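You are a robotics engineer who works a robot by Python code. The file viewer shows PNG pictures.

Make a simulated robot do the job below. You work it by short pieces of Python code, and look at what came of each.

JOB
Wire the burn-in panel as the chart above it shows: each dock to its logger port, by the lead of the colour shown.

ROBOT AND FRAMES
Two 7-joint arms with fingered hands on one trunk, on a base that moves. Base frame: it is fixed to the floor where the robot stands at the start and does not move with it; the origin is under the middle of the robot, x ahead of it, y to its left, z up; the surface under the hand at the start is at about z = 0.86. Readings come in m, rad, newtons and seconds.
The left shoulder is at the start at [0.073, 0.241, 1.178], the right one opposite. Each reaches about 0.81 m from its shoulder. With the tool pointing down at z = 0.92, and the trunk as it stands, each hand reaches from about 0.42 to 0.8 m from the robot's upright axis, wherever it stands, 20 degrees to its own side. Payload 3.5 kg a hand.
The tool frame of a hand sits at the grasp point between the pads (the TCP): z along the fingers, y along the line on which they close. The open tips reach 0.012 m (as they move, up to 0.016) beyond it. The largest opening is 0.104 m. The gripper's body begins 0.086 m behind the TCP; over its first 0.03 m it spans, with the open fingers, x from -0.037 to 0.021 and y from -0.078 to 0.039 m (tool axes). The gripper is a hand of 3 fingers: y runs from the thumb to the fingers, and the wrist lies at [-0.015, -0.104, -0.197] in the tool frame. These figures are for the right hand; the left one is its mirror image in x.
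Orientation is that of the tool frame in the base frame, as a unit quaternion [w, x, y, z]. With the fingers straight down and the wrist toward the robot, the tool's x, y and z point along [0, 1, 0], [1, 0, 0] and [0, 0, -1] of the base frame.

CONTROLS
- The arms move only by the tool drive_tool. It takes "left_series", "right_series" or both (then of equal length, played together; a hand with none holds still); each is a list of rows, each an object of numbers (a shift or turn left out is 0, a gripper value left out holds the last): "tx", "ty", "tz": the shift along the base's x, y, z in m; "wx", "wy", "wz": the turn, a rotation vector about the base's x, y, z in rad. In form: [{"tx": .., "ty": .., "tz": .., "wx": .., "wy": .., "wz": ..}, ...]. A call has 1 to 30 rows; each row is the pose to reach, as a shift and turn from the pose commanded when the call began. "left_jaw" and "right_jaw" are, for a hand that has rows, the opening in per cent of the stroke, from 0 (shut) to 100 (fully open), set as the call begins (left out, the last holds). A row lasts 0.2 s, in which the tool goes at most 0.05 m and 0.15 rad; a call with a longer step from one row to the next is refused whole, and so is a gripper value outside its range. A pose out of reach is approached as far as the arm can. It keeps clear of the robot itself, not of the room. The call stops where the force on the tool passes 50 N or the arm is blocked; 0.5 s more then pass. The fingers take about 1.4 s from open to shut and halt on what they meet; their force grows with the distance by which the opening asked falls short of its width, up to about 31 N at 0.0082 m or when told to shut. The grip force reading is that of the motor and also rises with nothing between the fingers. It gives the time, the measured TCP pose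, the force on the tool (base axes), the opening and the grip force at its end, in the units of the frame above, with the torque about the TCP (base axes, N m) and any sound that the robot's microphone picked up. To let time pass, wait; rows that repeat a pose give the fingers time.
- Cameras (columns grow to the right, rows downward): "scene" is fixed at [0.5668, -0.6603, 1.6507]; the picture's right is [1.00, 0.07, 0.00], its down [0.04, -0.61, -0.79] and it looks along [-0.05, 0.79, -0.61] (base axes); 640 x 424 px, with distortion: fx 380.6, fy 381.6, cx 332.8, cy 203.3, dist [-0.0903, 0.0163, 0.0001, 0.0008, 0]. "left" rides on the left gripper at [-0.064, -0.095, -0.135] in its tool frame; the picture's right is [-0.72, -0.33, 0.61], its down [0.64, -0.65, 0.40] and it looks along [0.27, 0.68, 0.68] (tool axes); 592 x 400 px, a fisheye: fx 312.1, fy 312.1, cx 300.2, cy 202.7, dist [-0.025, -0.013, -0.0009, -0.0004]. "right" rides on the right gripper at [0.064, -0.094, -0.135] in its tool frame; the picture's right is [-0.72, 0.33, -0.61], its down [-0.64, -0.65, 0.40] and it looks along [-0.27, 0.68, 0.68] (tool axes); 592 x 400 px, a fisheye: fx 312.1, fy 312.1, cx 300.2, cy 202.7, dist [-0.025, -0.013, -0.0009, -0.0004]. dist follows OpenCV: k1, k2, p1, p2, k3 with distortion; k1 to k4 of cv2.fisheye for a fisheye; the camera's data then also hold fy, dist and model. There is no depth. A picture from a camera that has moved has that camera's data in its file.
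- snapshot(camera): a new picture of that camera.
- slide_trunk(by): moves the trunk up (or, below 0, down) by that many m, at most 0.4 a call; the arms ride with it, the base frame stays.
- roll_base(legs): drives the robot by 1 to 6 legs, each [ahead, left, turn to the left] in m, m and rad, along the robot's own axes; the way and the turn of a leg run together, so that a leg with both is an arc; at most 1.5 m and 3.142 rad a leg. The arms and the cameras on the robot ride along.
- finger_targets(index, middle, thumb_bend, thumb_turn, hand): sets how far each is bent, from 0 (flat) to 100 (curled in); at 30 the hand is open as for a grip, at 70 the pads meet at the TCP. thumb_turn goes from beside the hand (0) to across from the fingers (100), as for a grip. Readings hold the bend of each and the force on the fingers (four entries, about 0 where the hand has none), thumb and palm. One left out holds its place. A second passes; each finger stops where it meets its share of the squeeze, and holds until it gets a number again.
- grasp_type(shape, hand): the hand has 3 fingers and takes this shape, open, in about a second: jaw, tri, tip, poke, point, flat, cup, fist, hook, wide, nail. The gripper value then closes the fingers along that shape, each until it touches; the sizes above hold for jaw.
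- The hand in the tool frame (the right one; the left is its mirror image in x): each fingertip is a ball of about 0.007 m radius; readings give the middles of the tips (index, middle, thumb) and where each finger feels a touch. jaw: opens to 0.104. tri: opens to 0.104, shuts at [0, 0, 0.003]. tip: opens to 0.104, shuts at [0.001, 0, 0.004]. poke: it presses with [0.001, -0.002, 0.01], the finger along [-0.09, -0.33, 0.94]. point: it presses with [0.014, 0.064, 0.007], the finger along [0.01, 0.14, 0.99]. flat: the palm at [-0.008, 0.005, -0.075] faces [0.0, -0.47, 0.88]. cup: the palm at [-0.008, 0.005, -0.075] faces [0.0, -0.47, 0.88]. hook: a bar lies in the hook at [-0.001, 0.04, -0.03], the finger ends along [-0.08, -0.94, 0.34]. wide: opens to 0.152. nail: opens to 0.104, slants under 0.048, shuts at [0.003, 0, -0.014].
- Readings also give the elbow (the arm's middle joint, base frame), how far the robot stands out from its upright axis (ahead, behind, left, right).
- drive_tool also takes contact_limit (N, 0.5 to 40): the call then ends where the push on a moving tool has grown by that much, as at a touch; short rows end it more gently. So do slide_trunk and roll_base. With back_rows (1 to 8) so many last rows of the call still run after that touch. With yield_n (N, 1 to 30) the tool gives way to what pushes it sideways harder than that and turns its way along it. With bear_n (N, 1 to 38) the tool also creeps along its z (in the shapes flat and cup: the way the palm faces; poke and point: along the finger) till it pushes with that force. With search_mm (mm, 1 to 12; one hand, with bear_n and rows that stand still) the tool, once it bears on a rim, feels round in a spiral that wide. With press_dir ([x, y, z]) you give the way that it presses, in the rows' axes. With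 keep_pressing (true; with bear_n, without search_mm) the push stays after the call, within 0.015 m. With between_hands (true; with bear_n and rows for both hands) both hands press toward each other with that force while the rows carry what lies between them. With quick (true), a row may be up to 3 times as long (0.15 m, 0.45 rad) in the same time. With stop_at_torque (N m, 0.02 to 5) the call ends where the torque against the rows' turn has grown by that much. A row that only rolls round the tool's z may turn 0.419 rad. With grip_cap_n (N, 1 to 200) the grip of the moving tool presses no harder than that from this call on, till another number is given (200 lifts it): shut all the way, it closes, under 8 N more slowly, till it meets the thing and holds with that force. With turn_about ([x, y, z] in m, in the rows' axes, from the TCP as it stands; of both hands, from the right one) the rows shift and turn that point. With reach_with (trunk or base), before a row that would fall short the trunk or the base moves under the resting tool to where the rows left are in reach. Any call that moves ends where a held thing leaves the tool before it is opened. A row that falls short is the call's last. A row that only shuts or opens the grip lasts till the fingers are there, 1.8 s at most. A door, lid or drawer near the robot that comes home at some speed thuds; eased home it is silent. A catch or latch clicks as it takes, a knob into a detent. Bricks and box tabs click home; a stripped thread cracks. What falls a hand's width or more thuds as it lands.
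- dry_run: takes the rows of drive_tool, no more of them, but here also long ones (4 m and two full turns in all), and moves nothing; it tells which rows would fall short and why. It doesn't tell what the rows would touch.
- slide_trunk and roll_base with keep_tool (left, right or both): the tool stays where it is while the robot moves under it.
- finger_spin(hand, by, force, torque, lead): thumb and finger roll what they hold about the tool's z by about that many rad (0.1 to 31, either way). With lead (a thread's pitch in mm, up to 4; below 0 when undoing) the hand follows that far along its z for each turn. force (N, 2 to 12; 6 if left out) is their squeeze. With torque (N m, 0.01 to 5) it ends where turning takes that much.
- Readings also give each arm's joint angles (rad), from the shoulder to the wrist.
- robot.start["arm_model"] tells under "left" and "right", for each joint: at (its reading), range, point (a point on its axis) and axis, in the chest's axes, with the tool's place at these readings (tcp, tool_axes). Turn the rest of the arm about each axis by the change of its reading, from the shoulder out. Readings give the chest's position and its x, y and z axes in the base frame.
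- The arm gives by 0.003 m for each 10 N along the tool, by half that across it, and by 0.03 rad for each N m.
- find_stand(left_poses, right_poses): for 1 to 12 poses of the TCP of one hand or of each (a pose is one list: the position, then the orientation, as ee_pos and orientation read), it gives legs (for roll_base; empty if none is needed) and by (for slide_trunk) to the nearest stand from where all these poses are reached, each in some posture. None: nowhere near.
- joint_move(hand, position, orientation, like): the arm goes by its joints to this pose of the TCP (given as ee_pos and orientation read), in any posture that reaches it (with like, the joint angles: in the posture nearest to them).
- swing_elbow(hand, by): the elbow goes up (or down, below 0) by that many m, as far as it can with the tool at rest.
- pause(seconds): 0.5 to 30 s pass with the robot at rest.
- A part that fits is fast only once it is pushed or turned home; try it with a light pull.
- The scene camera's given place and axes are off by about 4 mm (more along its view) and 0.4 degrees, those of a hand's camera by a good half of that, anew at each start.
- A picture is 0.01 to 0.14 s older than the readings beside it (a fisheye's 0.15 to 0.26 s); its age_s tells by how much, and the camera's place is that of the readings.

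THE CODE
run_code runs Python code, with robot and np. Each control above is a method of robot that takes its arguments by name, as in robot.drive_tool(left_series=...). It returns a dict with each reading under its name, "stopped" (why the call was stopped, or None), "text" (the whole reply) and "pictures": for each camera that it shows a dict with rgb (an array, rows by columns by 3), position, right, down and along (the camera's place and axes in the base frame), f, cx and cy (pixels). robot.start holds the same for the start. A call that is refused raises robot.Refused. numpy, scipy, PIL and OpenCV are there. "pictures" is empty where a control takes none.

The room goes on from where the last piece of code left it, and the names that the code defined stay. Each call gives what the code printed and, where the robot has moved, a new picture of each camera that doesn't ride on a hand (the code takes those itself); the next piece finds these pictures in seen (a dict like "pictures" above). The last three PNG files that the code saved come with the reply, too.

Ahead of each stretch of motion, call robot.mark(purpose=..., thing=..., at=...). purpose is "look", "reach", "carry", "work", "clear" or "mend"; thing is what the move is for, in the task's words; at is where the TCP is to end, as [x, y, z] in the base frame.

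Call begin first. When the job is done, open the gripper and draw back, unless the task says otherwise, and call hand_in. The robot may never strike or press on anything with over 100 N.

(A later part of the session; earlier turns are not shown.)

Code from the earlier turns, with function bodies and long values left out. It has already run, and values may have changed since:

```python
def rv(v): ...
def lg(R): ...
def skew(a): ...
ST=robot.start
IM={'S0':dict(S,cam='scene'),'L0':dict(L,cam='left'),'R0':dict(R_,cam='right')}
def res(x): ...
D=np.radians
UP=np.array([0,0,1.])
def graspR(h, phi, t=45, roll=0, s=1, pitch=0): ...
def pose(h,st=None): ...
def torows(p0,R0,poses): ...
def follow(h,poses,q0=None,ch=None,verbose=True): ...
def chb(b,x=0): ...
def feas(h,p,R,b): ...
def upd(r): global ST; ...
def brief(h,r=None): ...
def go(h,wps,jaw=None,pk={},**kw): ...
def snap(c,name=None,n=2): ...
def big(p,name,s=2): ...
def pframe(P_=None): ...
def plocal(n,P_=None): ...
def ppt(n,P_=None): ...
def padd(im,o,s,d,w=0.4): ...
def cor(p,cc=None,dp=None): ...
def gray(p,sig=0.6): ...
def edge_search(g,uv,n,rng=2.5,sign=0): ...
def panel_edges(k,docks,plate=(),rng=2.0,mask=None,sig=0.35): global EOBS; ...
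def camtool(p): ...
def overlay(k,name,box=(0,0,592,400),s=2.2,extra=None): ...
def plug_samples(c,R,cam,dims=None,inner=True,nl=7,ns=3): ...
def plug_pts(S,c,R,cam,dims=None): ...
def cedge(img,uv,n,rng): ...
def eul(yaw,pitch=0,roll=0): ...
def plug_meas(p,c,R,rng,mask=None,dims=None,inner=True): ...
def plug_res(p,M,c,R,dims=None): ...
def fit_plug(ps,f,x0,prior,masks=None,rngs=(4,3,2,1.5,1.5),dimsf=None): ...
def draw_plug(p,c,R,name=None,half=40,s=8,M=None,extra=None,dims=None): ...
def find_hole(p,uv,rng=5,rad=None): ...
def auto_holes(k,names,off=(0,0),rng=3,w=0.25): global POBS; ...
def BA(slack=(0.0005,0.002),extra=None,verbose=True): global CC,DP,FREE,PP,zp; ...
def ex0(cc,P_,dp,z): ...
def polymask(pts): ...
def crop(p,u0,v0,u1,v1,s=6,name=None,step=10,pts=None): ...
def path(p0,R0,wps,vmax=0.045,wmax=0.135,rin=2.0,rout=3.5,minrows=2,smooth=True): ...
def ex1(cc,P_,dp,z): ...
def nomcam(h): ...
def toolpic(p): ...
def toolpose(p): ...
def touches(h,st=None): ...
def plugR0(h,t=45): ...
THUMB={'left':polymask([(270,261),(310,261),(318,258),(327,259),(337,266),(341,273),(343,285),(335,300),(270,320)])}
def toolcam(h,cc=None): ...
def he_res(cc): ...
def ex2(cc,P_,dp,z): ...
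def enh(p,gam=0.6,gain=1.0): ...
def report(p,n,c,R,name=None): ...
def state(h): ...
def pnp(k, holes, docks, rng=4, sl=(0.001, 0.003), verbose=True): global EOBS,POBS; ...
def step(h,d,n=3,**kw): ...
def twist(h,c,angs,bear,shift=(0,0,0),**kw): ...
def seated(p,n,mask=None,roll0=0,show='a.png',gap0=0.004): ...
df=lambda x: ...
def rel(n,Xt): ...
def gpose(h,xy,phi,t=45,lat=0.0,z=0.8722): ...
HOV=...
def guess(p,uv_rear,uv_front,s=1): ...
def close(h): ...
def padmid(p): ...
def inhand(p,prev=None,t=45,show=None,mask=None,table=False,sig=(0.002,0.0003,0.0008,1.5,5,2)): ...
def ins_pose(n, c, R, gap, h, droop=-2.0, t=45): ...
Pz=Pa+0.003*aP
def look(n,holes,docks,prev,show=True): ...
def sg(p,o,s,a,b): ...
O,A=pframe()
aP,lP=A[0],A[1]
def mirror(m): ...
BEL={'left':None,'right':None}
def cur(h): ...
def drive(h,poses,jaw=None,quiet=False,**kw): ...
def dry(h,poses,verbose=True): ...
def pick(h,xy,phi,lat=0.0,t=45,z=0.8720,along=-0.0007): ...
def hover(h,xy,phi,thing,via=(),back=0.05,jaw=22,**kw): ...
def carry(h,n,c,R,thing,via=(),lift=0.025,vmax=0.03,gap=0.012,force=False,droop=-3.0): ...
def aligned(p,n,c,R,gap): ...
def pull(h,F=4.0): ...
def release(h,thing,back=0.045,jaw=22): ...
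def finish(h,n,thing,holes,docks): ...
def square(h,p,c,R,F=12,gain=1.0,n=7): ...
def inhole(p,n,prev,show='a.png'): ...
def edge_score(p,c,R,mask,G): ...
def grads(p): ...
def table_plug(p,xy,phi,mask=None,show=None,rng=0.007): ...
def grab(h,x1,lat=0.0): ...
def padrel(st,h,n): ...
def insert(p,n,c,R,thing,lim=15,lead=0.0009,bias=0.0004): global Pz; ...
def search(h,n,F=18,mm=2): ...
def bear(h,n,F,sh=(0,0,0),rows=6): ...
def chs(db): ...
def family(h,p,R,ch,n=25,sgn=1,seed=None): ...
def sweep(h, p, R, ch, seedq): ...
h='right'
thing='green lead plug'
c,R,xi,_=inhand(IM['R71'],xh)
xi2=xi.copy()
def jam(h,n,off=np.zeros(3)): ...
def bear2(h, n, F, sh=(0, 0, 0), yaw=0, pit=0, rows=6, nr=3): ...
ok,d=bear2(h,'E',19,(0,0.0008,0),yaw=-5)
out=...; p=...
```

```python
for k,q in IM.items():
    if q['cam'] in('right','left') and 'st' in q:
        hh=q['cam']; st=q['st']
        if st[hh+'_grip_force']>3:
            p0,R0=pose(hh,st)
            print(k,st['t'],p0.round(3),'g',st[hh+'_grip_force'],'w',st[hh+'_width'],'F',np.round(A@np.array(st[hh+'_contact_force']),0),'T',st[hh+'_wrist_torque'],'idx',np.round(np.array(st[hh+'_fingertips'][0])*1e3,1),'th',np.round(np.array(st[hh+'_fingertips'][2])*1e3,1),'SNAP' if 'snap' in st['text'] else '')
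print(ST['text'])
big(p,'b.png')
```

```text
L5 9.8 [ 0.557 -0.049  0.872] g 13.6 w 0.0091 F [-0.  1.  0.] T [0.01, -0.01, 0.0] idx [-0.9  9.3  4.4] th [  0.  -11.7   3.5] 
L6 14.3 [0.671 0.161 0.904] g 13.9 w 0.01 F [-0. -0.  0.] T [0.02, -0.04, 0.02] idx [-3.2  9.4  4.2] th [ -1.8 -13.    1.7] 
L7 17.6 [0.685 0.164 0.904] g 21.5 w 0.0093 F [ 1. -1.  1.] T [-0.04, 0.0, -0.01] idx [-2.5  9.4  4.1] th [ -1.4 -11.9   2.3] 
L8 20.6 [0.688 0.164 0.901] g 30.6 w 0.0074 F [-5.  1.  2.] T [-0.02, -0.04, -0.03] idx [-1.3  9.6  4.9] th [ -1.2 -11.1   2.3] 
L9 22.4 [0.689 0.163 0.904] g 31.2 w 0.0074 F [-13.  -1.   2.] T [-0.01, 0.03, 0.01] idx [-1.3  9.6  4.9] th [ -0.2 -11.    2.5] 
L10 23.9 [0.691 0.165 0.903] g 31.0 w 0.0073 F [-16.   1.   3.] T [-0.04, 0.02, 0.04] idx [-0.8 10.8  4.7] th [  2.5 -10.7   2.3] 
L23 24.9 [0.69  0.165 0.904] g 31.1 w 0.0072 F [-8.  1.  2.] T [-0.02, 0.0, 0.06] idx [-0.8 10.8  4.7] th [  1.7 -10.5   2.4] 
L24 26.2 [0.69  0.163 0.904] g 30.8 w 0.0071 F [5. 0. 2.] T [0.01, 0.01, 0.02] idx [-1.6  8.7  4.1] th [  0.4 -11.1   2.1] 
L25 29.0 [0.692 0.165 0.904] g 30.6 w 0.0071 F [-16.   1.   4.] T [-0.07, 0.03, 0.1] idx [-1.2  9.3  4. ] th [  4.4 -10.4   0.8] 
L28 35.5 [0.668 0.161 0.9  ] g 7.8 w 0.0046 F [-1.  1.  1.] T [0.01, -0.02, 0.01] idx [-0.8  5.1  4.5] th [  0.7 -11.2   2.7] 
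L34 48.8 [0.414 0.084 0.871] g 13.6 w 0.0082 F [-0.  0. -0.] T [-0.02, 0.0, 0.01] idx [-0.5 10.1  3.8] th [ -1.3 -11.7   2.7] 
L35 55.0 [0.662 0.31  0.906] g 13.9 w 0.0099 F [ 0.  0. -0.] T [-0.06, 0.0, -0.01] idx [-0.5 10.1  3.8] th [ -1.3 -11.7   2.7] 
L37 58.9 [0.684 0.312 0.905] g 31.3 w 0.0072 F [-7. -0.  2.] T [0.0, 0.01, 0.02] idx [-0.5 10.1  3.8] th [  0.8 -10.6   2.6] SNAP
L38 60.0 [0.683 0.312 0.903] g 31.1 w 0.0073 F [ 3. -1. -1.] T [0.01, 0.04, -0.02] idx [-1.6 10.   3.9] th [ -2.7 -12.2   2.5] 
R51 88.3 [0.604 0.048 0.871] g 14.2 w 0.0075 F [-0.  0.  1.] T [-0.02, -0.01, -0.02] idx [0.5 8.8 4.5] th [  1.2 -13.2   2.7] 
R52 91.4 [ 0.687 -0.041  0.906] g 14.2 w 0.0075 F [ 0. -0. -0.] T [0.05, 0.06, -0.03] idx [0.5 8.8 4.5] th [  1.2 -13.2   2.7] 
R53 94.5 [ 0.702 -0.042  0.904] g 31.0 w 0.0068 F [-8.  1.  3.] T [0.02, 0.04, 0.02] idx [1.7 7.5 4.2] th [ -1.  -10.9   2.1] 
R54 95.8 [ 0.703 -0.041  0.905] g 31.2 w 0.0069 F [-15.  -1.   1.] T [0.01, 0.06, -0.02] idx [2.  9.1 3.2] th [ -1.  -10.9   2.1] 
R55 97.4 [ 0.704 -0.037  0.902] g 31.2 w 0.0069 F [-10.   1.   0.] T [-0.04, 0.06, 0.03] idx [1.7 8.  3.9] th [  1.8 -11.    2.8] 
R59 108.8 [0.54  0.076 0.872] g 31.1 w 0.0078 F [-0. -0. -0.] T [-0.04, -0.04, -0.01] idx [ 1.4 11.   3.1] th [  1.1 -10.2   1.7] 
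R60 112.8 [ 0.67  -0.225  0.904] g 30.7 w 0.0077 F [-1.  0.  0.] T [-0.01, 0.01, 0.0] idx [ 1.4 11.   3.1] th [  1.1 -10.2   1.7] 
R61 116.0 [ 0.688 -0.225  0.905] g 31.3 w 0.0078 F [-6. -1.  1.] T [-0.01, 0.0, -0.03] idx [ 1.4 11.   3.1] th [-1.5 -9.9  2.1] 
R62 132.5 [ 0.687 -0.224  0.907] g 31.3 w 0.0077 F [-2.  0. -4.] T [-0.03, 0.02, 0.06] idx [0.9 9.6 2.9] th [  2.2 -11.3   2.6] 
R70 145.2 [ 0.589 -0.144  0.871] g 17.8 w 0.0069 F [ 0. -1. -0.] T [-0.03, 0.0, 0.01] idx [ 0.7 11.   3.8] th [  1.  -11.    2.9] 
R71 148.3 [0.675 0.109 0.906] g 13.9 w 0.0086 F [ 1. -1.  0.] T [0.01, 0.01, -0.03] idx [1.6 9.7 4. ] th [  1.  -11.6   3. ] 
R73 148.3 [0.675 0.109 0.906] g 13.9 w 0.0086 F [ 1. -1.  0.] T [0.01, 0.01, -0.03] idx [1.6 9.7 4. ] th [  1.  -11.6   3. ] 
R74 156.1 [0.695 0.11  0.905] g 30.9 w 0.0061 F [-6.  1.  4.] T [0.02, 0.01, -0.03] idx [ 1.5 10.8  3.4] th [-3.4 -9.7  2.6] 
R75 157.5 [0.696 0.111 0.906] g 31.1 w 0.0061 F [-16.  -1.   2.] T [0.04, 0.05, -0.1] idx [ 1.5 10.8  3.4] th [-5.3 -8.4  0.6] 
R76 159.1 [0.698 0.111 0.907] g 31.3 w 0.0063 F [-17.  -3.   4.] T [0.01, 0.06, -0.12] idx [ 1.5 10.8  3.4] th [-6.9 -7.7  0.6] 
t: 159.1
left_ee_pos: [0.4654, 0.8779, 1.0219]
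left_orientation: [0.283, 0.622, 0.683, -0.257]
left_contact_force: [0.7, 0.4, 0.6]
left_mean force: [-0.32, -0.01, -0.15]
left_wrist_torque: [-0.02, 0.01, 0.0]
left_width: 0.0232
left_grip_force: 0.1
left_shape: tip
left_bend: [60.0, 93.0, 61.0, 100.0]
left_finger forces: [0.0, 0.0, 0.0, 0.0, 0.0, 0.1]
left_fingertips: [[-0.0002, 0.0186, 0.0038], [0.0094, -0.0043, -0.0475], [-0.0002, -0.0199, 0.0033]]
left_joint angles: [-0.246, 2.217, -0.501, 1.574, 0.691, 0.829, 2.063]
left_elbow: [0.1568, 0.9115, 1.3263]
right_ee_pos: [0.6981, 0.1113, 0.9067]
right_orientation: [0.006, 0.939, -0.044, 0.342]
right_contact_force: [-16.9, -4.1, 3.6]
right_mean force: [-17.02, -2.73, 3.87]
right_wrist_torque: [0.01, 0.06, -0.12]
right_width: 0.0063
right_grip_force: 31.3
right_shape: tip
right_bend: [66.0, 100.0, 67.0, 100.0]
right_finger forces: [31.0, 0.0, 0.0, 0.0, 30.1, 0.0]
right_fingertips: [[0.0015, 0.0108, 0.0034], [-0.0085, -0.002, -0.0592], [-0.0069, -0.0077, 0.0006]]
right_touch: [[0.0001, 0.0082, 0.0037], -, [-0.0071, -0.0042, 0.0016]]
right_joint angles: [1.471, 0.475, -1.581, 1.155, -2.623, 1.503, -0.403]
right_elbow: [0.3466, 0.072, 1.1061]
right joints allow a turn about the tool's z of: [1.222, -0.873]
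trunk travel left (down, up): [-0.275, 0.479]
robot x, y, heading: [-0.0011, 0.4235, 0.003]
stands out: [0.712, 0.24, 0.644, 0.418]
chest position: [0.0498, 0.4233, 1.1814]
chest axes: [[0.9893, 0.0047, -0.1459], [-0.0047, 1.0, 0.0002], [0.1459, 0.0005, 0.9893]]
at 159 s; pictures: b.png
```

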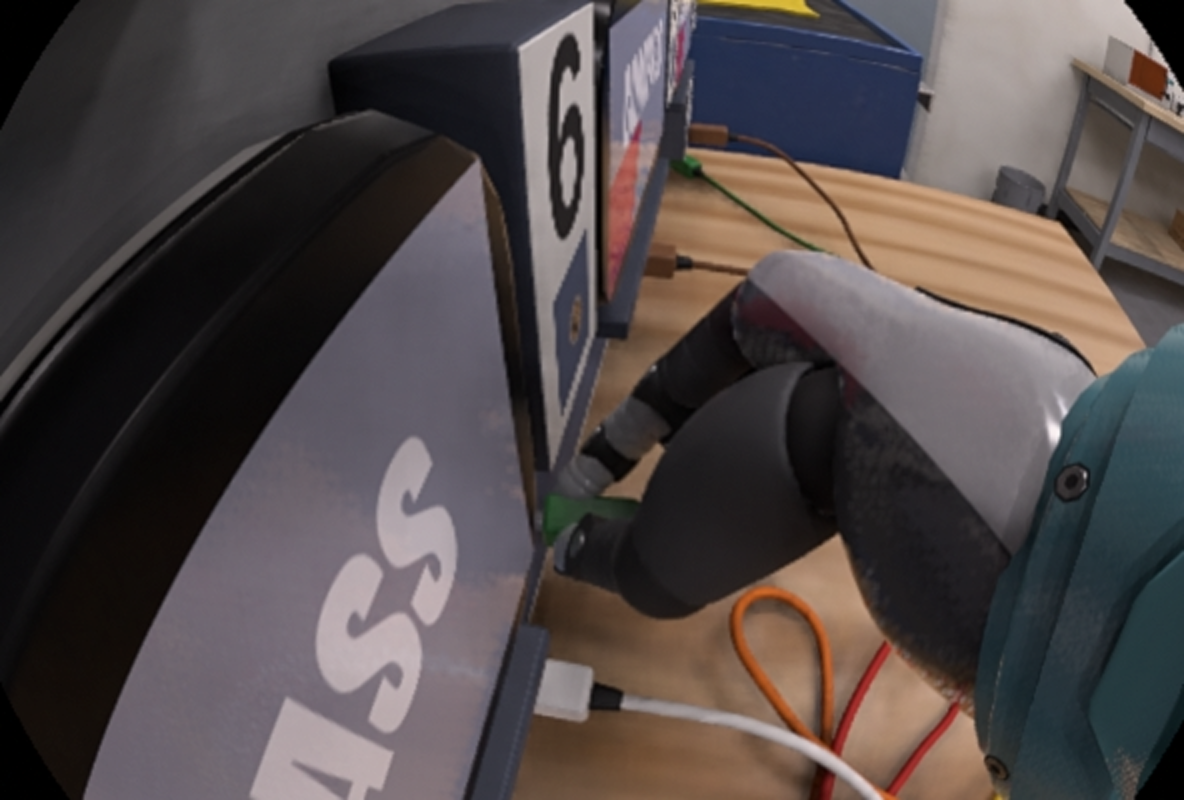

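```python
BEL[h]=None; p0,R0=cur(h)
d=np.array([-0.019,-0.0015,-0.002])@A; Rn=rv(D(5)*UP)@R0
robot.mark(purpose='mend',thing=thing,at=(p0+d+0.004*aP).tolist())
pa=[(p0-0.003*aP,R0),(p0-0.005*aP,rv(D(1)*UP)@R0),(p0+d*0.5,rv(D(3)*UP)@R0),(p0+d*0.85,rv(D(4.5)*UP)@R0),(p0+d,Rn),(p0+d,Rn)]
drive(h,pa,jaw=19); BEL[h]=None
p=snap(h,n=3); pnp(p['name'],['E','F','6'],['6','7'],rng=4,sl=(0.002,0.005))
x,b=seated(p,'E',HOV[h],0,gap0=0.005,show='a.png'); big(p,'b.png')
tp,tR=toolpose(cor(p)); print('pad by vision',np.round(A@(tp+tR@padmid(p)-ppt('E'))*1e3,1),'reading',padrel(ST,h,'E'))
```

```text
t=160.9 stop=None p=[0.6869 0.1118 0.9036] F=[0.8, -0.2, -0.3] T=[-0.01, 0.01, -0.03] w=0.0202 g=0.0 ff=[0.0, 0.0, 0.0, 0.1, 0.0, 0.1]
   tips [[0.0001, 0.0179, 0.0042], [-0.0077, -0.0038, -0.0506], [-0.0013, -0.0178, 0.0034]] q [1.497, 0.576, -1.662, 1.325, -2.608, 1.45, -0.374]
    right joints allow a turn about the tool's z of: [4.712, -0.698]
pnp R77 holes [('E', [-0.9, -2.0]), ('6', [-0.6, -0.8])] edges 33 rms 0.90 slack [ 0.7  1.2 -1.2  0.6  0.   1.3]
seated E gap,l,up mm [ 4.82  0.27 -0.09] deg [ 3.3 -4.8 -7.8] sd [0.15 0.24 0.32] [0.8 1.  1. ] rms 0.80
pad by vision [-23.6   1.9   0.4] reading (array([-23.2,   0.5,   0.3]), array([ 0.8, -0.2, -0.3]))
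at 161 s; pictures: scene, a.png, b.png
```

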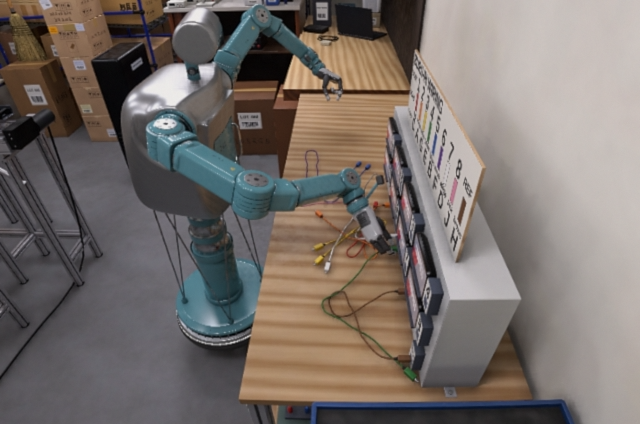

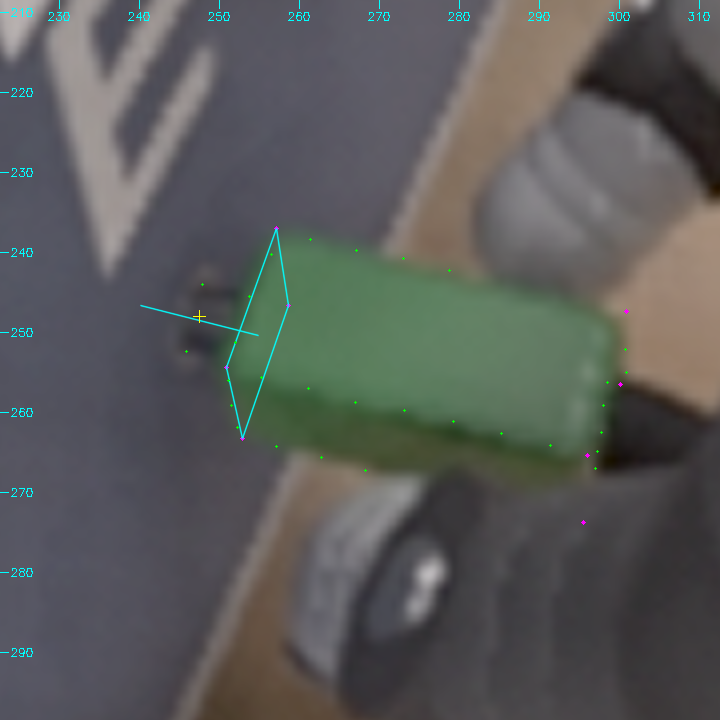

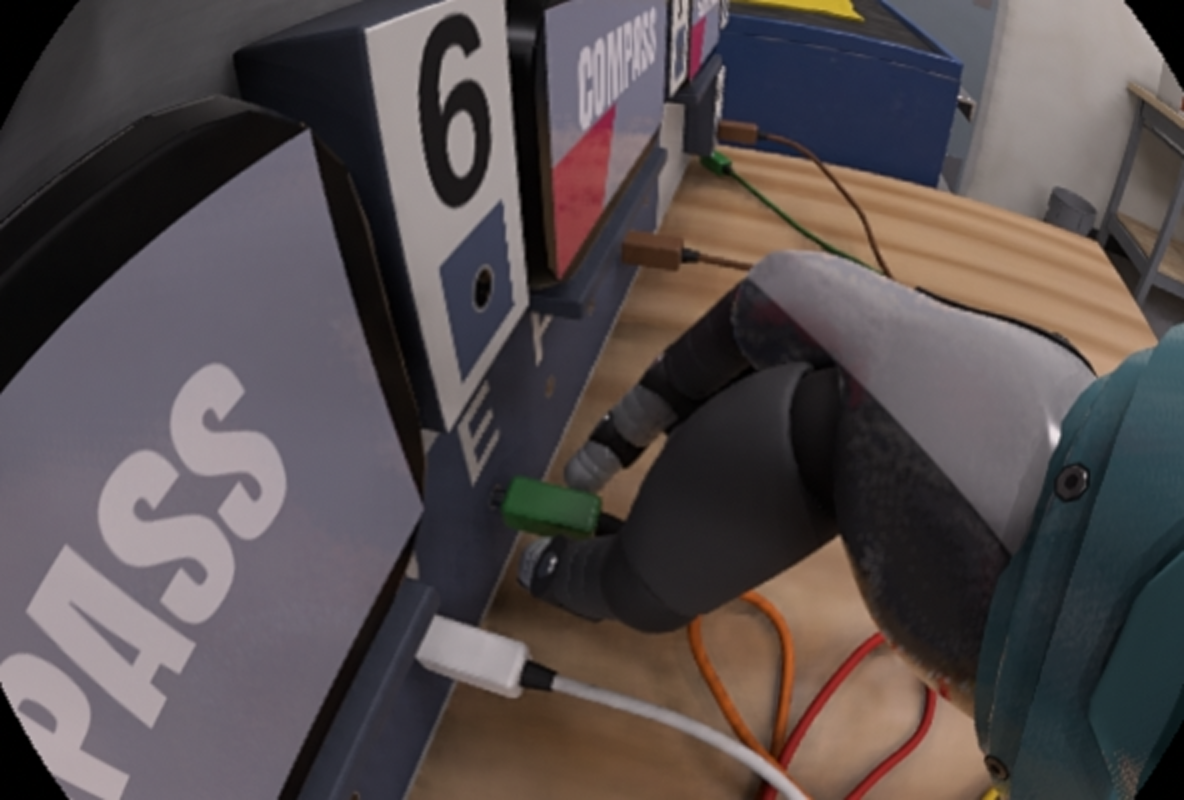

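```python
p0,R0=cur(h); d=np.array([-0.0008,-0.0012,-0.0020])@A
drive(h,[(p0+d,R0)]*4,jaw=0)
robot.mark(purpose='work',thing=thing,at=(p0+0.004*aP).tolist())
p=snap(h); pnp(p['name'],['F','6'],['6','7'],rng=4,sl=(0.002,0.005))
xi=np.r_[0.0195,0,-0.0004,0,D(-4),0]; out=inhole(p,'E',xi); jam(h,'E')
tp,tR=toolpose(cor(p)); print('pad by vision',np.round(A@(tp+tR@padmid(p)-ppt('E'))*1e3,1),'reading',padrel(ST,h,'E'))
```

```text
t=162.2 stop=None p=[0.6858 0.1113 0.9028] F=[0.4, -0.9, -0.7] T=[-0.05, 0.0, 0.0] w=0.0089 g=30.9 ff=[29.6, 0.0, 0.0, 0.0, 28.7, 0.0]
   tips [[0.0005, 0.0099, 0.0033], [-0.0077, -0.0028, -0.0522], [-0.0003, -0.0109, 0.0022]] q [1.494, 0.576, -1.663, 1.319, -2.611, 1.445, -0.374]
    left_mean force: [-0.01, -0.37, 0.0] | right_mean force: [0.35, -0.49, 0.5] | right_touch: [[0.001, 0.0055, 0.0034], -, [0.0014, -0.0072, 0.0019]] | right joints allow a turn about the tool's z of: [4.712, -0.698]
pnp R78 holes [('6', [-0.4, -1.6])] edges 32 rms 0.75 slack [-1.5  0.8  0.1  2.1 -1.8  1.4]
in hole: gap 5.4 mm, at mouth [0.1 0. ] yaw,elev [-0.6  2.5] in hand [17.7 -0.1 -0.7] [ 2.3 -6.9 -5.8] rms 1.03
F [ 0.3 -0.9 -0.7] M at mouth [-0.047 -0.015  0.024]
pad by vision [-23.1   0.5  -0.3] reading (array([-24.1,   0.7,   1.1]), array([ 0.3, -0.9, -0.7]))
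at 162 s; pictures: scene, a.png
```

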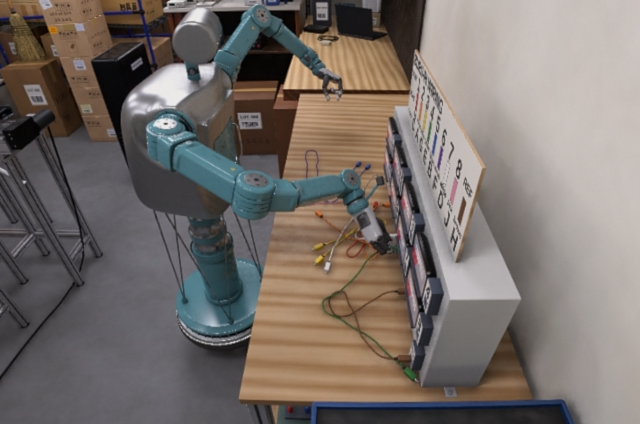

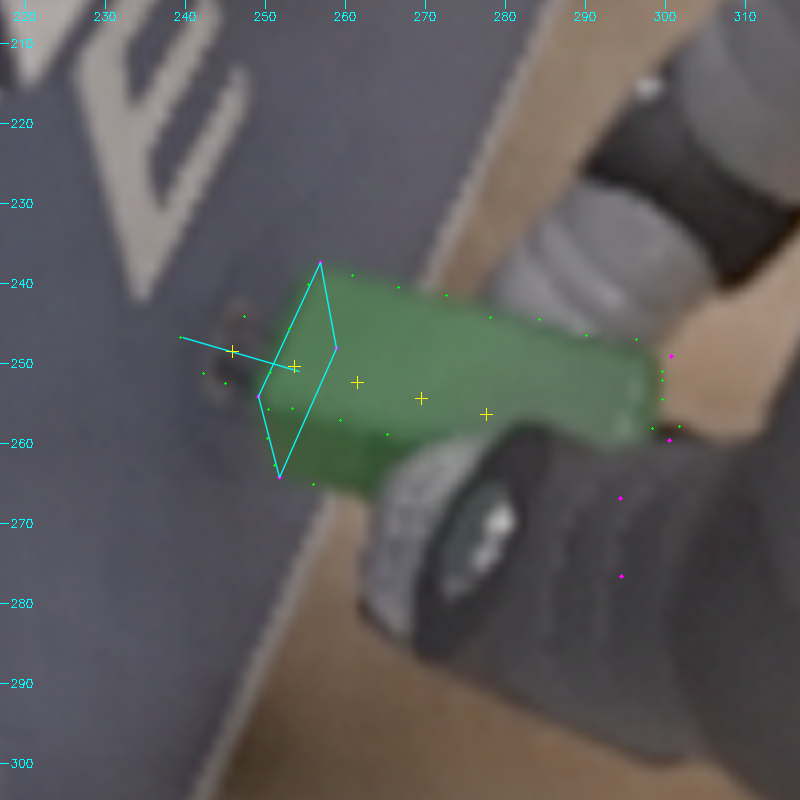

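```python
def press(h,n,lim=22,lead=0.0012,up=0.0,depth=0.015,step=0.0015):
    hs=1 if h=='right' else -1
    p0,R0=cur(h); m0=pose(h)[0]; N=int(round(depth/step))
    pa=[(p0+aP*step*i+(hs*lead*lP+up*UP)*np.clip(i*step/0.005,0,1),R0) for i in range(1,N+1)]
    r=drive(h,pa,contact_limit=lim); ok='snap' in r['text']
    print('moved',np.round(A@(pose(h)[0]-m0)*1e3,1),'pad',*padrel(ST,h,n),'SNAP' if ok else 'no snap'); jam(h,n); return ok
ok=press(h,'E',lim=22,up=0.0003)
p=snap(h); pnp(p['name'],['6'],['6','7'],rng=4,sl=(0.002,0.005)); out=inhole(p,'E',out[2])
```

```text
t=164.6 stop=None p=[0.693  0.1103 0.9026] F=[-19.8, -3.6, 2.8] T=[0.05, 0.07, -0.12] w=0.0087 g=31.0 ff=[31.7, 0.0, 0.0, 0.1, 30.8, 0.1]
   tips [[0.0013, 0.0096, 0.0041], [-0.008, -0.0021, -0.058], [-0.0049, -0.01, 0.0009]] q [1.497, 0.545, -1.66, 1.253, -2.597, 1.429, -0.398]
    right_touch: [[-0.001, 0.007, 0.0041], -, [-0.0039, -0.0045, 0.0008]] | right joints allow a turn about the tool's z of: [1.396, -0.698]
moved [ 7.1 -1.4 -0.2] pad [-19.3  -1.7  -0.7] [-20.   -2.4   2.8] no snap
F [-20.   -2.4   2.8] M at mouth [ 0.057  0.07  -0.099]
pnp R79 holes [('6', [-0.9, -0.4])] edges 31 rms 0.72 slack [ 0.5  0.1  0.6  0.2 -0.6  0.6]
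in hole: gap 4.8 mm, at mouth [ 0.2 -0.3] yaw,elev [3.5 6.1] in hand [14.8  0.  -1.2] [  7.1 -10.8  -6.5] rms 0.73
at 165 s; pictures: scene, a.png
```

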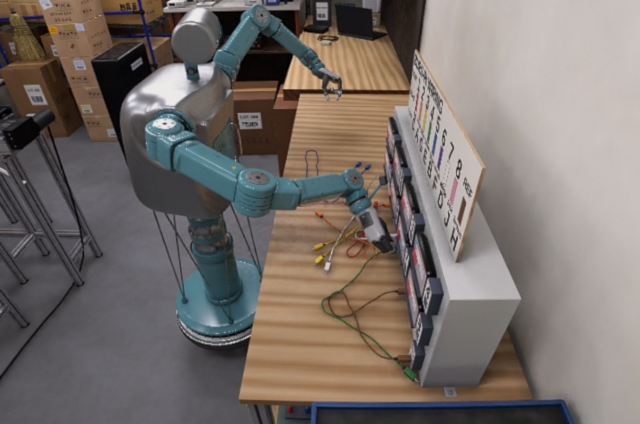

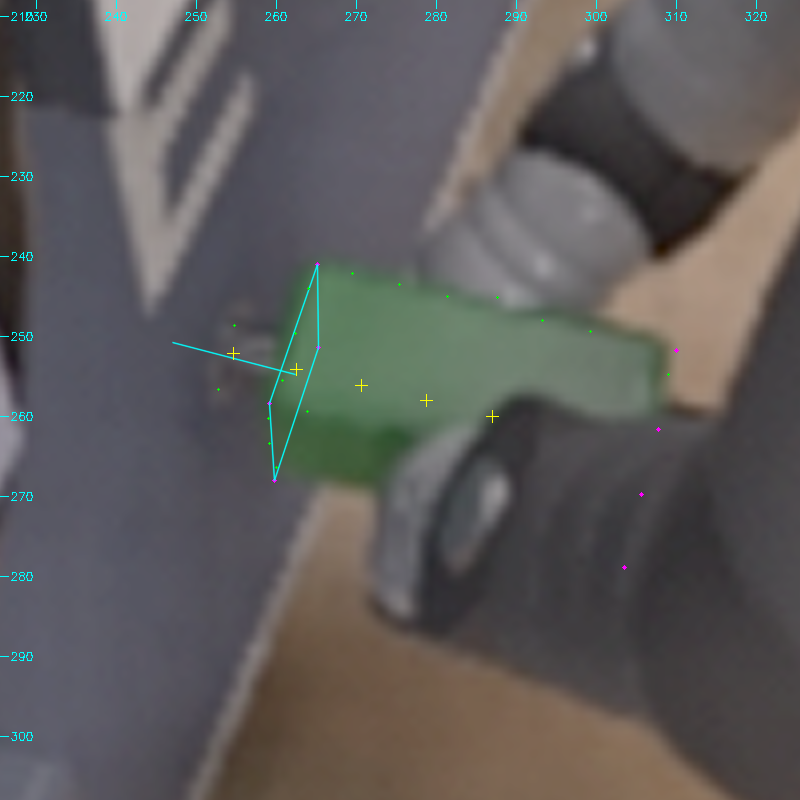

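```python
Pz=pose(h)[0]-0.0047*aP
ok,d=bear2(h,'E',21,(0,0.0026,0.0020),rows=7,nr=4)
p=snap(h); pnp(p['name'],['6'],['6','7'],rng=4,sl=(0.002,0.005)); xx=out[2].copy(); xx[3:5]=D(3),D(-5); out=inhole(p,'E',xx)
```

```text
t=166.2 stop=None p=[0.6948 0.1121 0.9038] F=[-17.4, -4.9, 2.2] T=[0.02, -0.02, -0.17] w=0.0087 g=31.2 ff=[32.5, 0.0, 0.0, 0.1, 29.4, 0.0]
   tips [[0.001, 0.0108, 0.0045], [-0.008, -0.0021, -0.058], [-0.0068, -0.0091, 0.0006]] q [1.499, 0.534, -1.658, 1.239, -2.594, 1.431, -0.401]
    left_mean force: [0.0, 0.33, -0.24] | right_mean force: [-19.06, -5.26, 1.56] | right_touch: [[0.0002, 0.0084, 0.0047], -, [-0.005, -0.0052, 0.0001]] | right joints allow a turn about the tool's z of: [1.396, -0.698]
depth,l,up mm [6.6 1.7 1.2] pad [-17.9  -0.7   0.1] [-17.7  -3.9   2.2] no snap
F [-17.7  -3.9   2.2] M at mouth [ 0.034 -0.049 -0.096]
pnp R80 holes [('6', [-0.6, -1.5])] edges 31 rms 0.81 slack [0.1 0.5 0.1 1.9 0.1 1. ]
in hole: gap 4.8 mm, at mouth [ 0.7 -0.6] yaw,elev [6.7 3.4] in hand [13.1 -0.  -0.8] [10.6 -8.2 -6.6] rms 0.96
at 166 s; pictures: scene, a.png
```

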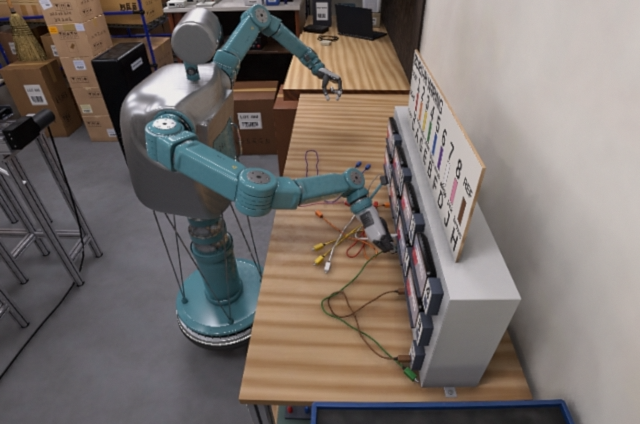

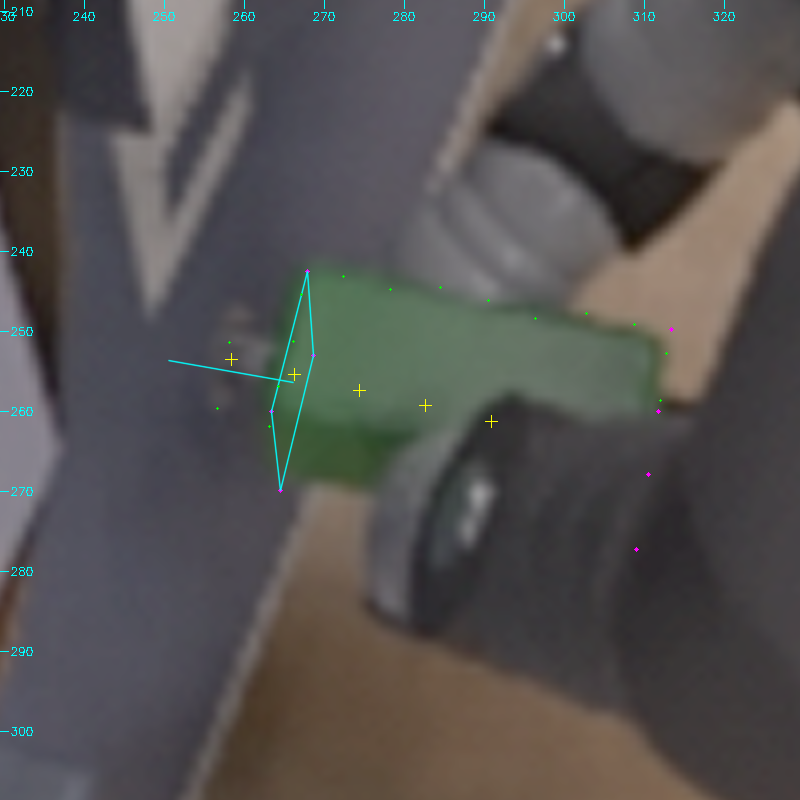

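```python
BEL[h]=None; pm,Rm=pose(h)
Rn=graspR(h,np.degrees(np.arctan2(aP[1],aP[0])),68)
padT=np.array([0.0003,-0.0005,0.003])
tgt=ppt('E')+np.array([-0.0255,-0.0012,-0.0010])@A-Rn@padT
pc=pm+np.array([0.0078,0.0030,-0.0011])@A; BEL[h]=(pc,Rm)
pa=[(pc-0.004*aP,Rm),(pc-0.008*aP,Rm)]+path(pc-0.008*aP,Rm,[(tgt,Rn)],vmax=0.006,wmax=0.1,rin=0.5,rout=2)+[(tgt,Rn)]
print(len(pa)); r=dry(h,pa+[(tgt+0.02*aP,Rn)]); follow(h,pa)
if 'every row' in r['text']:
    robot.mark(purpose='mend',thing=thing,at=tgt.tolist())
    drive(h,pa,jaw=19); BEL[h]=None
    p=snap(h,n=3); pnp(p['name'],['F','6','7','C'],['6','7'],rng=5,sl=(0.002,0.005))
    x,b=seated(p,'E',HOV[h],0,gap0=0.005,show='a.png'); big(p,'b.png')
    tp,tR=toolpose(cor(p)); print('pad by vision',np.round(A@(tp+tR@padT-ppt('E'))*1e3,1),'reading',padrel(ST,h,'E'),'rot err',np.round(np.degrees(A@lg(tR@Rn.T)),1))
```

```text
10
every row is in reach
  max err 0.0002 min margin 0.00 end q [ 1.67  0.51 -2.3   1.44 -2.86  1.35  0.49] elbow [0.344 0.056 1.148]
t=168.7 stop=None p=[0.6852 0.1107 0.8998] F=[0.0, -0.2, 0.5] T=[0.01, 0.01, 0.03] w=0.0193 g=0.1 ff=[0.0, 0.1, 0.0, 0.0, 0.0, 0.0]
   tips [[-0.0001, 0.0176, 0.0039], [-0.0089, -0.0047, -0.0473], [-0.0005, -0.0181, 0.0035]] q [1.709, 0.503, -2.353, 1.471, -2.859, 1.349, 0.524]
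    right joints allow a turn about the tool's z of: [5.411, -0.175]
pnp R81 holes [('F', [0.1, -0.2]), ('6', [-0.1, 0.6]), ('7', [-0.3, 0.2])] edges 36 rms 0.54 slack [ 1.1 -0.6  0.1 -0.6 -2.1  0.3]
seated E gap,l,up mm [ 4.41  0.3  -0.34] deg [-0.4 -3.5 -8. ] sd [0.42 0.26 0.29] [0.8 0.7 1.1] rms 0.74
pad by vision [-25.8   0.2  -0.5] reading (array([-23.7,  -0.1,  -1.9]), array([-0. , -0.2,  0.5])) rot err [-0.1 -0.6  0.9]
at 171 s; pictures: scene, a.png, b.png
```

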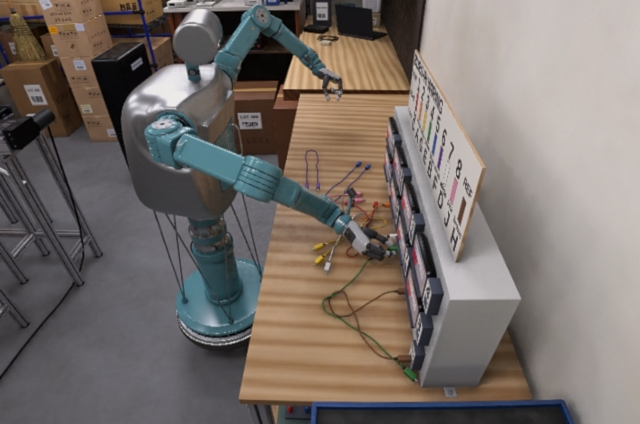

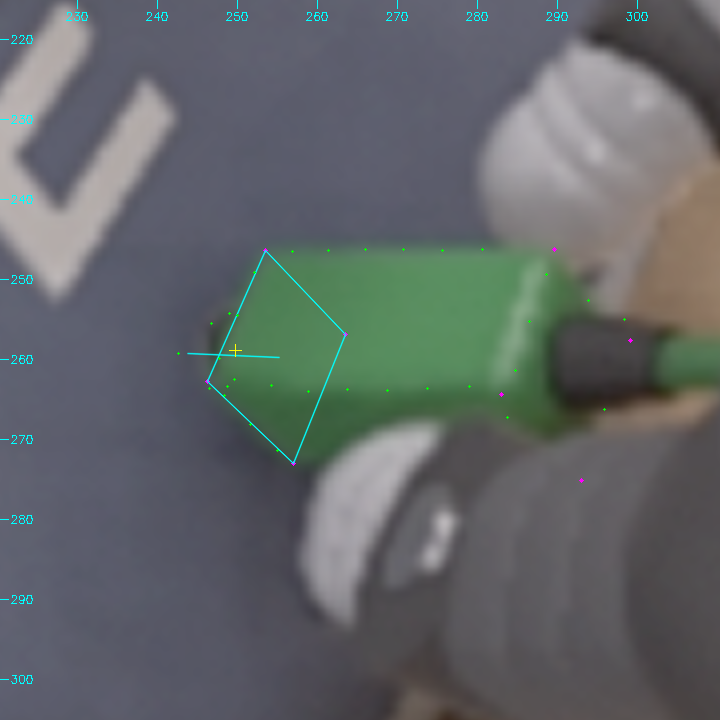

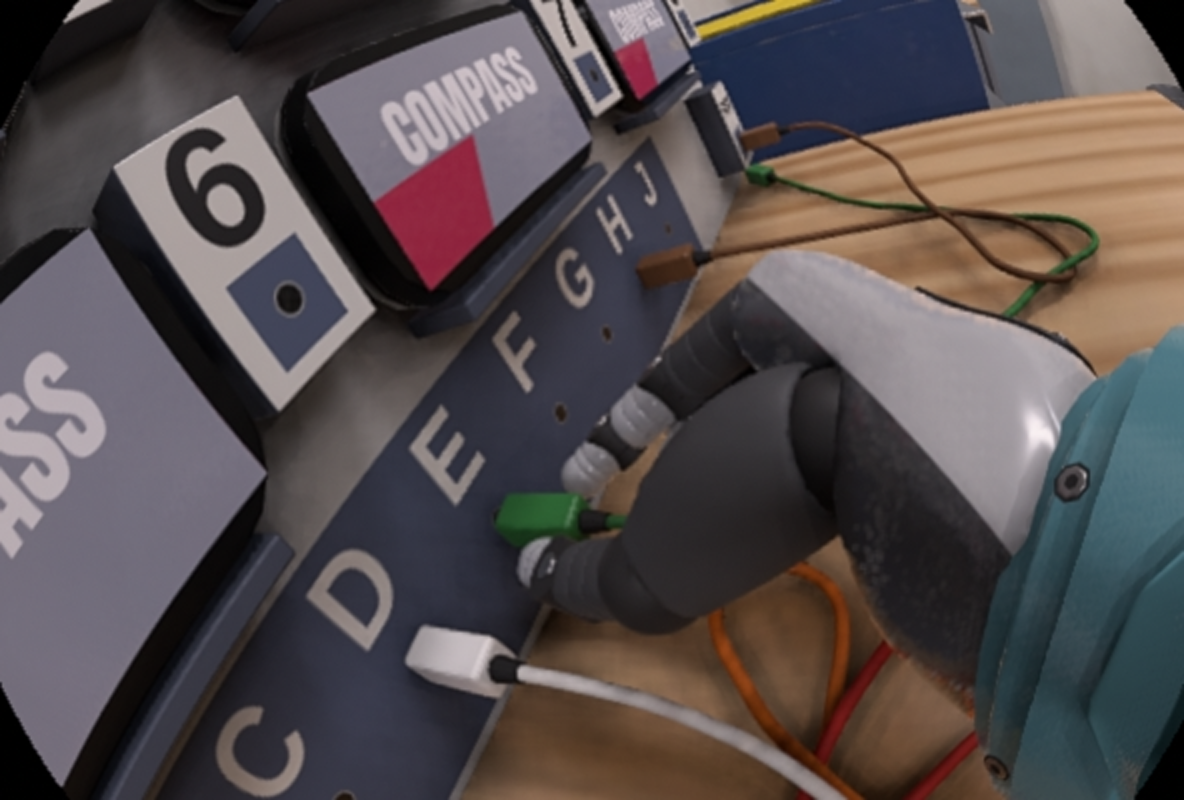

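```python
p0,R0=cur(h); d=np.array([0.0008,0.0,-0.0008])@A
drive(h,[(p0+d,R0)]*4,jaw=0)
robot.mark(purpose='work',thing=thing,at=(p0+0.005*aP).tolist())
ok=press(h,'E',lim=22,lead=0.0012,up=0.0012)
p=snap(h); pnp(p['name'],['F','6','7'],['6','7'],rng=4,sl=(0.002,0.005))
x,b=seated(p,'E',THUMB[h],0,gap0=0.001 if ok else 0.0045,show='a.png')
tp,tR=toolpose(cor(p)); print('pad by vision',np.round(A@(tp+tR@padmid(p)-ppt('E'))*1e3,1))
```

```text
t=175.4 stop=None p=[0.6842 0.11   0.8996] F=[1.2, -0.8, 0.8] T=[-0.03, -0.01, -0.06] w=0.0014 g=30.9 ff=[30.9, 0.1, 0.0, 0.0, 29.8, 0.1]
   tips [[0.0013, 0.0088, 0.005], [-0.0098, -0.0034, -0.0509], [-0.001, -0.0119, 0.0034]] q [1.705, 0.501, -2.351, 1.463, -2.857, 1.346, 0.522]
    left_mean force: [0.21, 0.19, 0.08] | right_mean force: [-0.29, -0.64, 0.57] | right_touch: [[0.0013, 0.0058, 0.0052], -, [-0.0002, -0.0069, 0.0033]] | right joints allow a turn about the tool's z of: [5.411, -0.175]
t=178.2 stop=stopped in row 10 (right hand): the force on the tool changed by as much as was asked; the commanded pose now lies on the row's line, as far along as the tool got p=[0.6894 0.1094 0.9013] F=[-7.5, -2.1, 2.6] T=[0.0, -0.04, -0.14] w=0.0004 g=31.3 ff=[32.8, 0.1, 0.0, 0.1, 30.9, 0.0]
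   tips [[0.0013, 0.0088, 0.005], [-0.0079, -0.0023, -0.0588], [-0.0051, -0.0113, 0.003]] q [1.7, 0.492, -2.342, 1.436, -2.848, 1.333, 0.511]
    right_touch: [[0.001, 0.0062, 0.0057], -, [-0.0032, -0.0071, 0.0034]] | right joints allow a turn about the tool's z of: [5.411, -0.175] | stopped in row 10 (right hand): the force on the tool changed by as much as was asked; the commanded pose now lies on the row's line, as far along as the tool got
moved [ 5.2 -0.9  1.7] pad [-19.5  -1.   -1.7] [-7.6 -1.6  2.6] no snap
F [-7.6 -1.6  2.6] M at mouth [-0.005  0.01  -0.117]
pnp R82 holes [('F', [0.1, -0.2]), ('6', [-0.1, 0.5]), ('7', [-0.1, 1.0])] edges 36 rms 0.57 slack [ 0.3 -0.1  0.8 -3.6 -1.3  0.5]
seated E gap,l,up mm [ 3.89  0.26 -0.28] deg [  3.8  -4.3 -13.4] sd [0.39 0.27 0.29] [0.9 0.9 1.4] rms 0.71
pad by vision [-19.8  -0.6  -2.7]
at 178 s; pictures: scene, a.png
```

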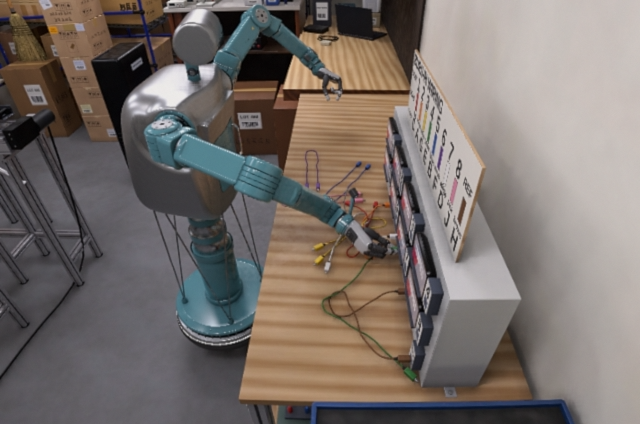

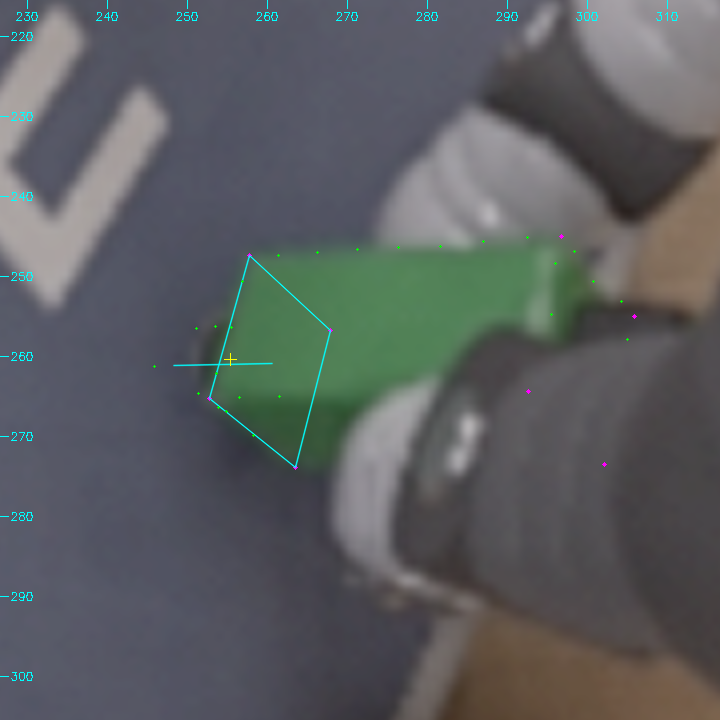

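```python
BEL[h]=None; p0,R0=cur(h); d=np.array([-0.0246,-0.0011,-0.0017])@A
robot.mark(purpose='mend',thing=thing,at=(p0+d).tolist())
pa=[(p0-0.002*aP,R0),(p0-0.006*aP,R0),(p0+d*0.6,R0),(p0+d*0.92,R0),(p0+d,R0)]
drive(h,pa,jaw=18); BEL[h]=None
p=snap(h,n=3); pnp(p['name'],['F','6','7','C'],['6','7'],rng=5,sl=(0.002,0.005))
x,b=seated(p,'E',HOV[h],-10,gap0=0.0045,show='a.png'); big(p,'b.png')
tp,tR=toolpose(cor(p)); print('pad by vision',np.round(A@(tp+tR@padT-ppt('E'))*1e3,1),'reading',padrel(ST,h,'E'),'rot err',np.round(np.degrees(A@lg(tR@Rn.T)),1))
```

```text
t=179.7 stop=None p=[0.6673 0.1086 0.8978] F=[0.0, 0.1, -0.5] T=[0.01, -0.01, 0.03] w=0.0208 g=0.0 ff=[0.0, 0.1, 0.1, 0.0, 0.0, 0.1]
   tips [[-0.0004, 0.0173, 0.0037], [-0.0087, -0.0034, -0.05], [0.0003, -0.0183, 0.0033]] q [1.735, 0.518, -2.396, 1.548, -2.861, 1.389, 0.569]
    right joints allow a turn about the tool's z of: [5.411, 0.0]
pnp R83 holes [('F', [0.1, -0.1]), ('6', [0.0, 0.5]), ('7', [-0.1, 0.7])] edges 37 rms 0.52 slack [ 1.6  0.9 -0.2 -2.3 -2.5 -0.8]
seated E gap,l,up mm [ 3.82  0.5  -0.27] deg [  3.1  -4.4 -15.6] sd [0.44 0.25 0.29] [0.6 0.7 0.9] rms 0.80
pad by vision [-42.1  -0.8  -1.9] reading (array([-41.8,  -0.9,  -3.6]), array([ 0. ,  0.1, -0.5])) rot err [-0.1 -0.6  0.9]
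at 180 s; pictures: scene, a.png, b.png
```

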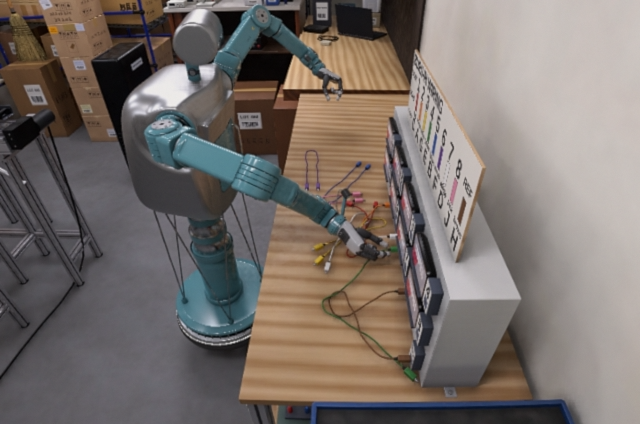

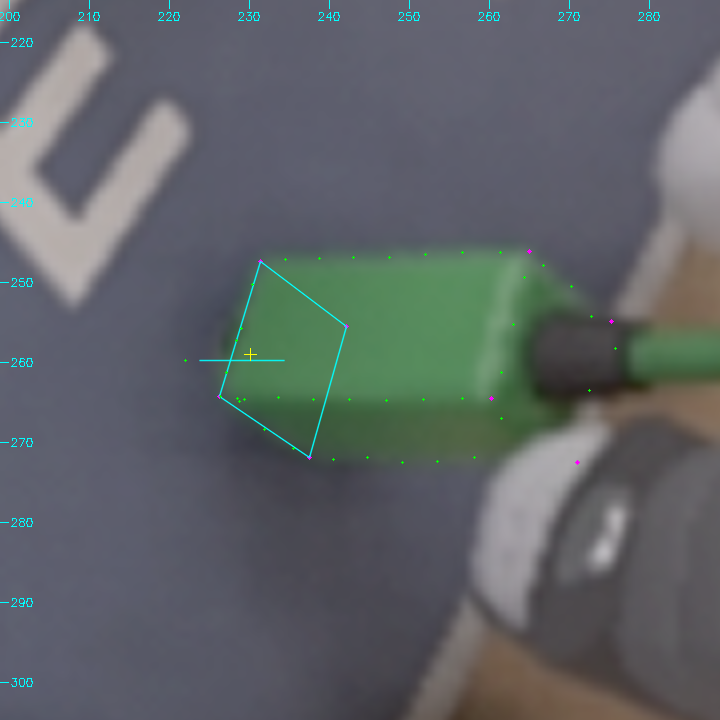

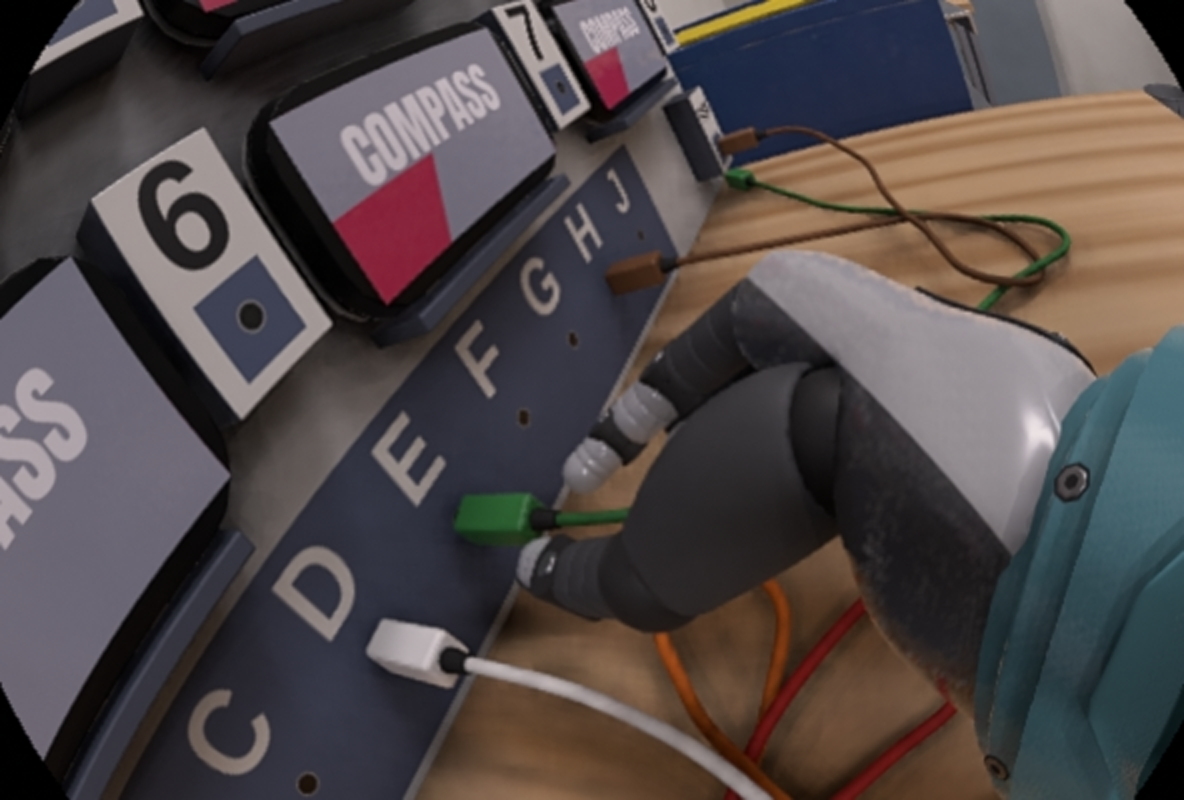

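```python
p0,R0=cur(h); d0=np.array([0.0015,0.0,-0.0010])@A
robot.mark(purpose='work',thing=thing,at=(p0+0.010*aP).tolist())
pa=[(p0+d0*0.5,R0),(p0+d0,R0),(p0+d0,R0)]+[(p0+d0+aP*0.002*i+(0.0022*lP+0.0032*UP)*np.clip(i/4,0,1),R0) for i in range(1,13)]
m0=pose(h)[0]
r=drive(h,pa,jaw=2,contact_limit=26); ok='snap' in r['text']
print('moved',np.round(A@(pose(h)[0]-m0)*1e3,1),'pad',*padrel(ST,h,'E'),'SNAP' if ok else 'no snap'); jam(h,'E')
p=snap(h); pnp(p['name'],['F','6','7'],['6','7'],rng=4,sl=(0.002,0.005))
x,b=seated(p,'E',THUMB[h],-12,gap0=0.001 if ok else 0.004,show='a.png')
tp,tR=toolpose(cor(p)); print('pad by vision',np.round(A@(tp+tR@padmid(p)-ppt('E'))*1e3,1))
```

```text
t=183.8 stop=stopped in row 15 (right hand): the force on the tool changed by as much as was asked; the commanded pose now lies on the row's line, as far along as the tool got p=[0.6748 0.1086 0.9   ] F=[-9.3, 0.1, 4.0] T=[-0.04, -0.03, -0.04] w=0.0 g=1.1 ff=[7.2, 0.0, 0.0, 0.0, 5.2, 0.1]
   tips [[0.0006, 0.0054, 0.0042], [-0.0092, -0.0041, -0.0487], [-0.0009, -0.0103, 0.0031]] q [1.726, 0.503, -2.381, 1.504, -2.838, 1.368, 0.543]
    right_touch: [[0.0014, 0.0047, 0.0084], -, [-0.0002, -0.0059, 0.0073]] | right joints allow a turn about the tool's z of: [5.411, -0.175] | heard: snap | stopped in row 15 (right hand): the force on the tool changed by as much as was asked; the commanded pose now lies on the row's line, as far along as the tool got
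moved [ 7.5 -0.4  2.2] pad [-32.3  -0.3  -1.9] [-9.3  0.7  4. ] SNAP
F [-9.3  0.7  4. ] M at mouth [-0.049  0.123 -0.082]
pnp R84 holes [('F', [0.0, -0.3]), ('6', [-0.1, 0.6]), ('7', [-0.1, 0.5])] edges 37 rms 0.56 slack [ 0.7 -0.7  0.7  0.4 -2.8  0.7]
seated E gap,l,up mm [ 1.15  0.38 -0.27] deg [  3.2  -8.1 -14.7] sd [0.41 0.25 0.31] [0.9 1.  1. ] rms 0.65
pad by vision [-31.9   0.3  -2. ]
at 184 s; pictures: scene, a.png
```

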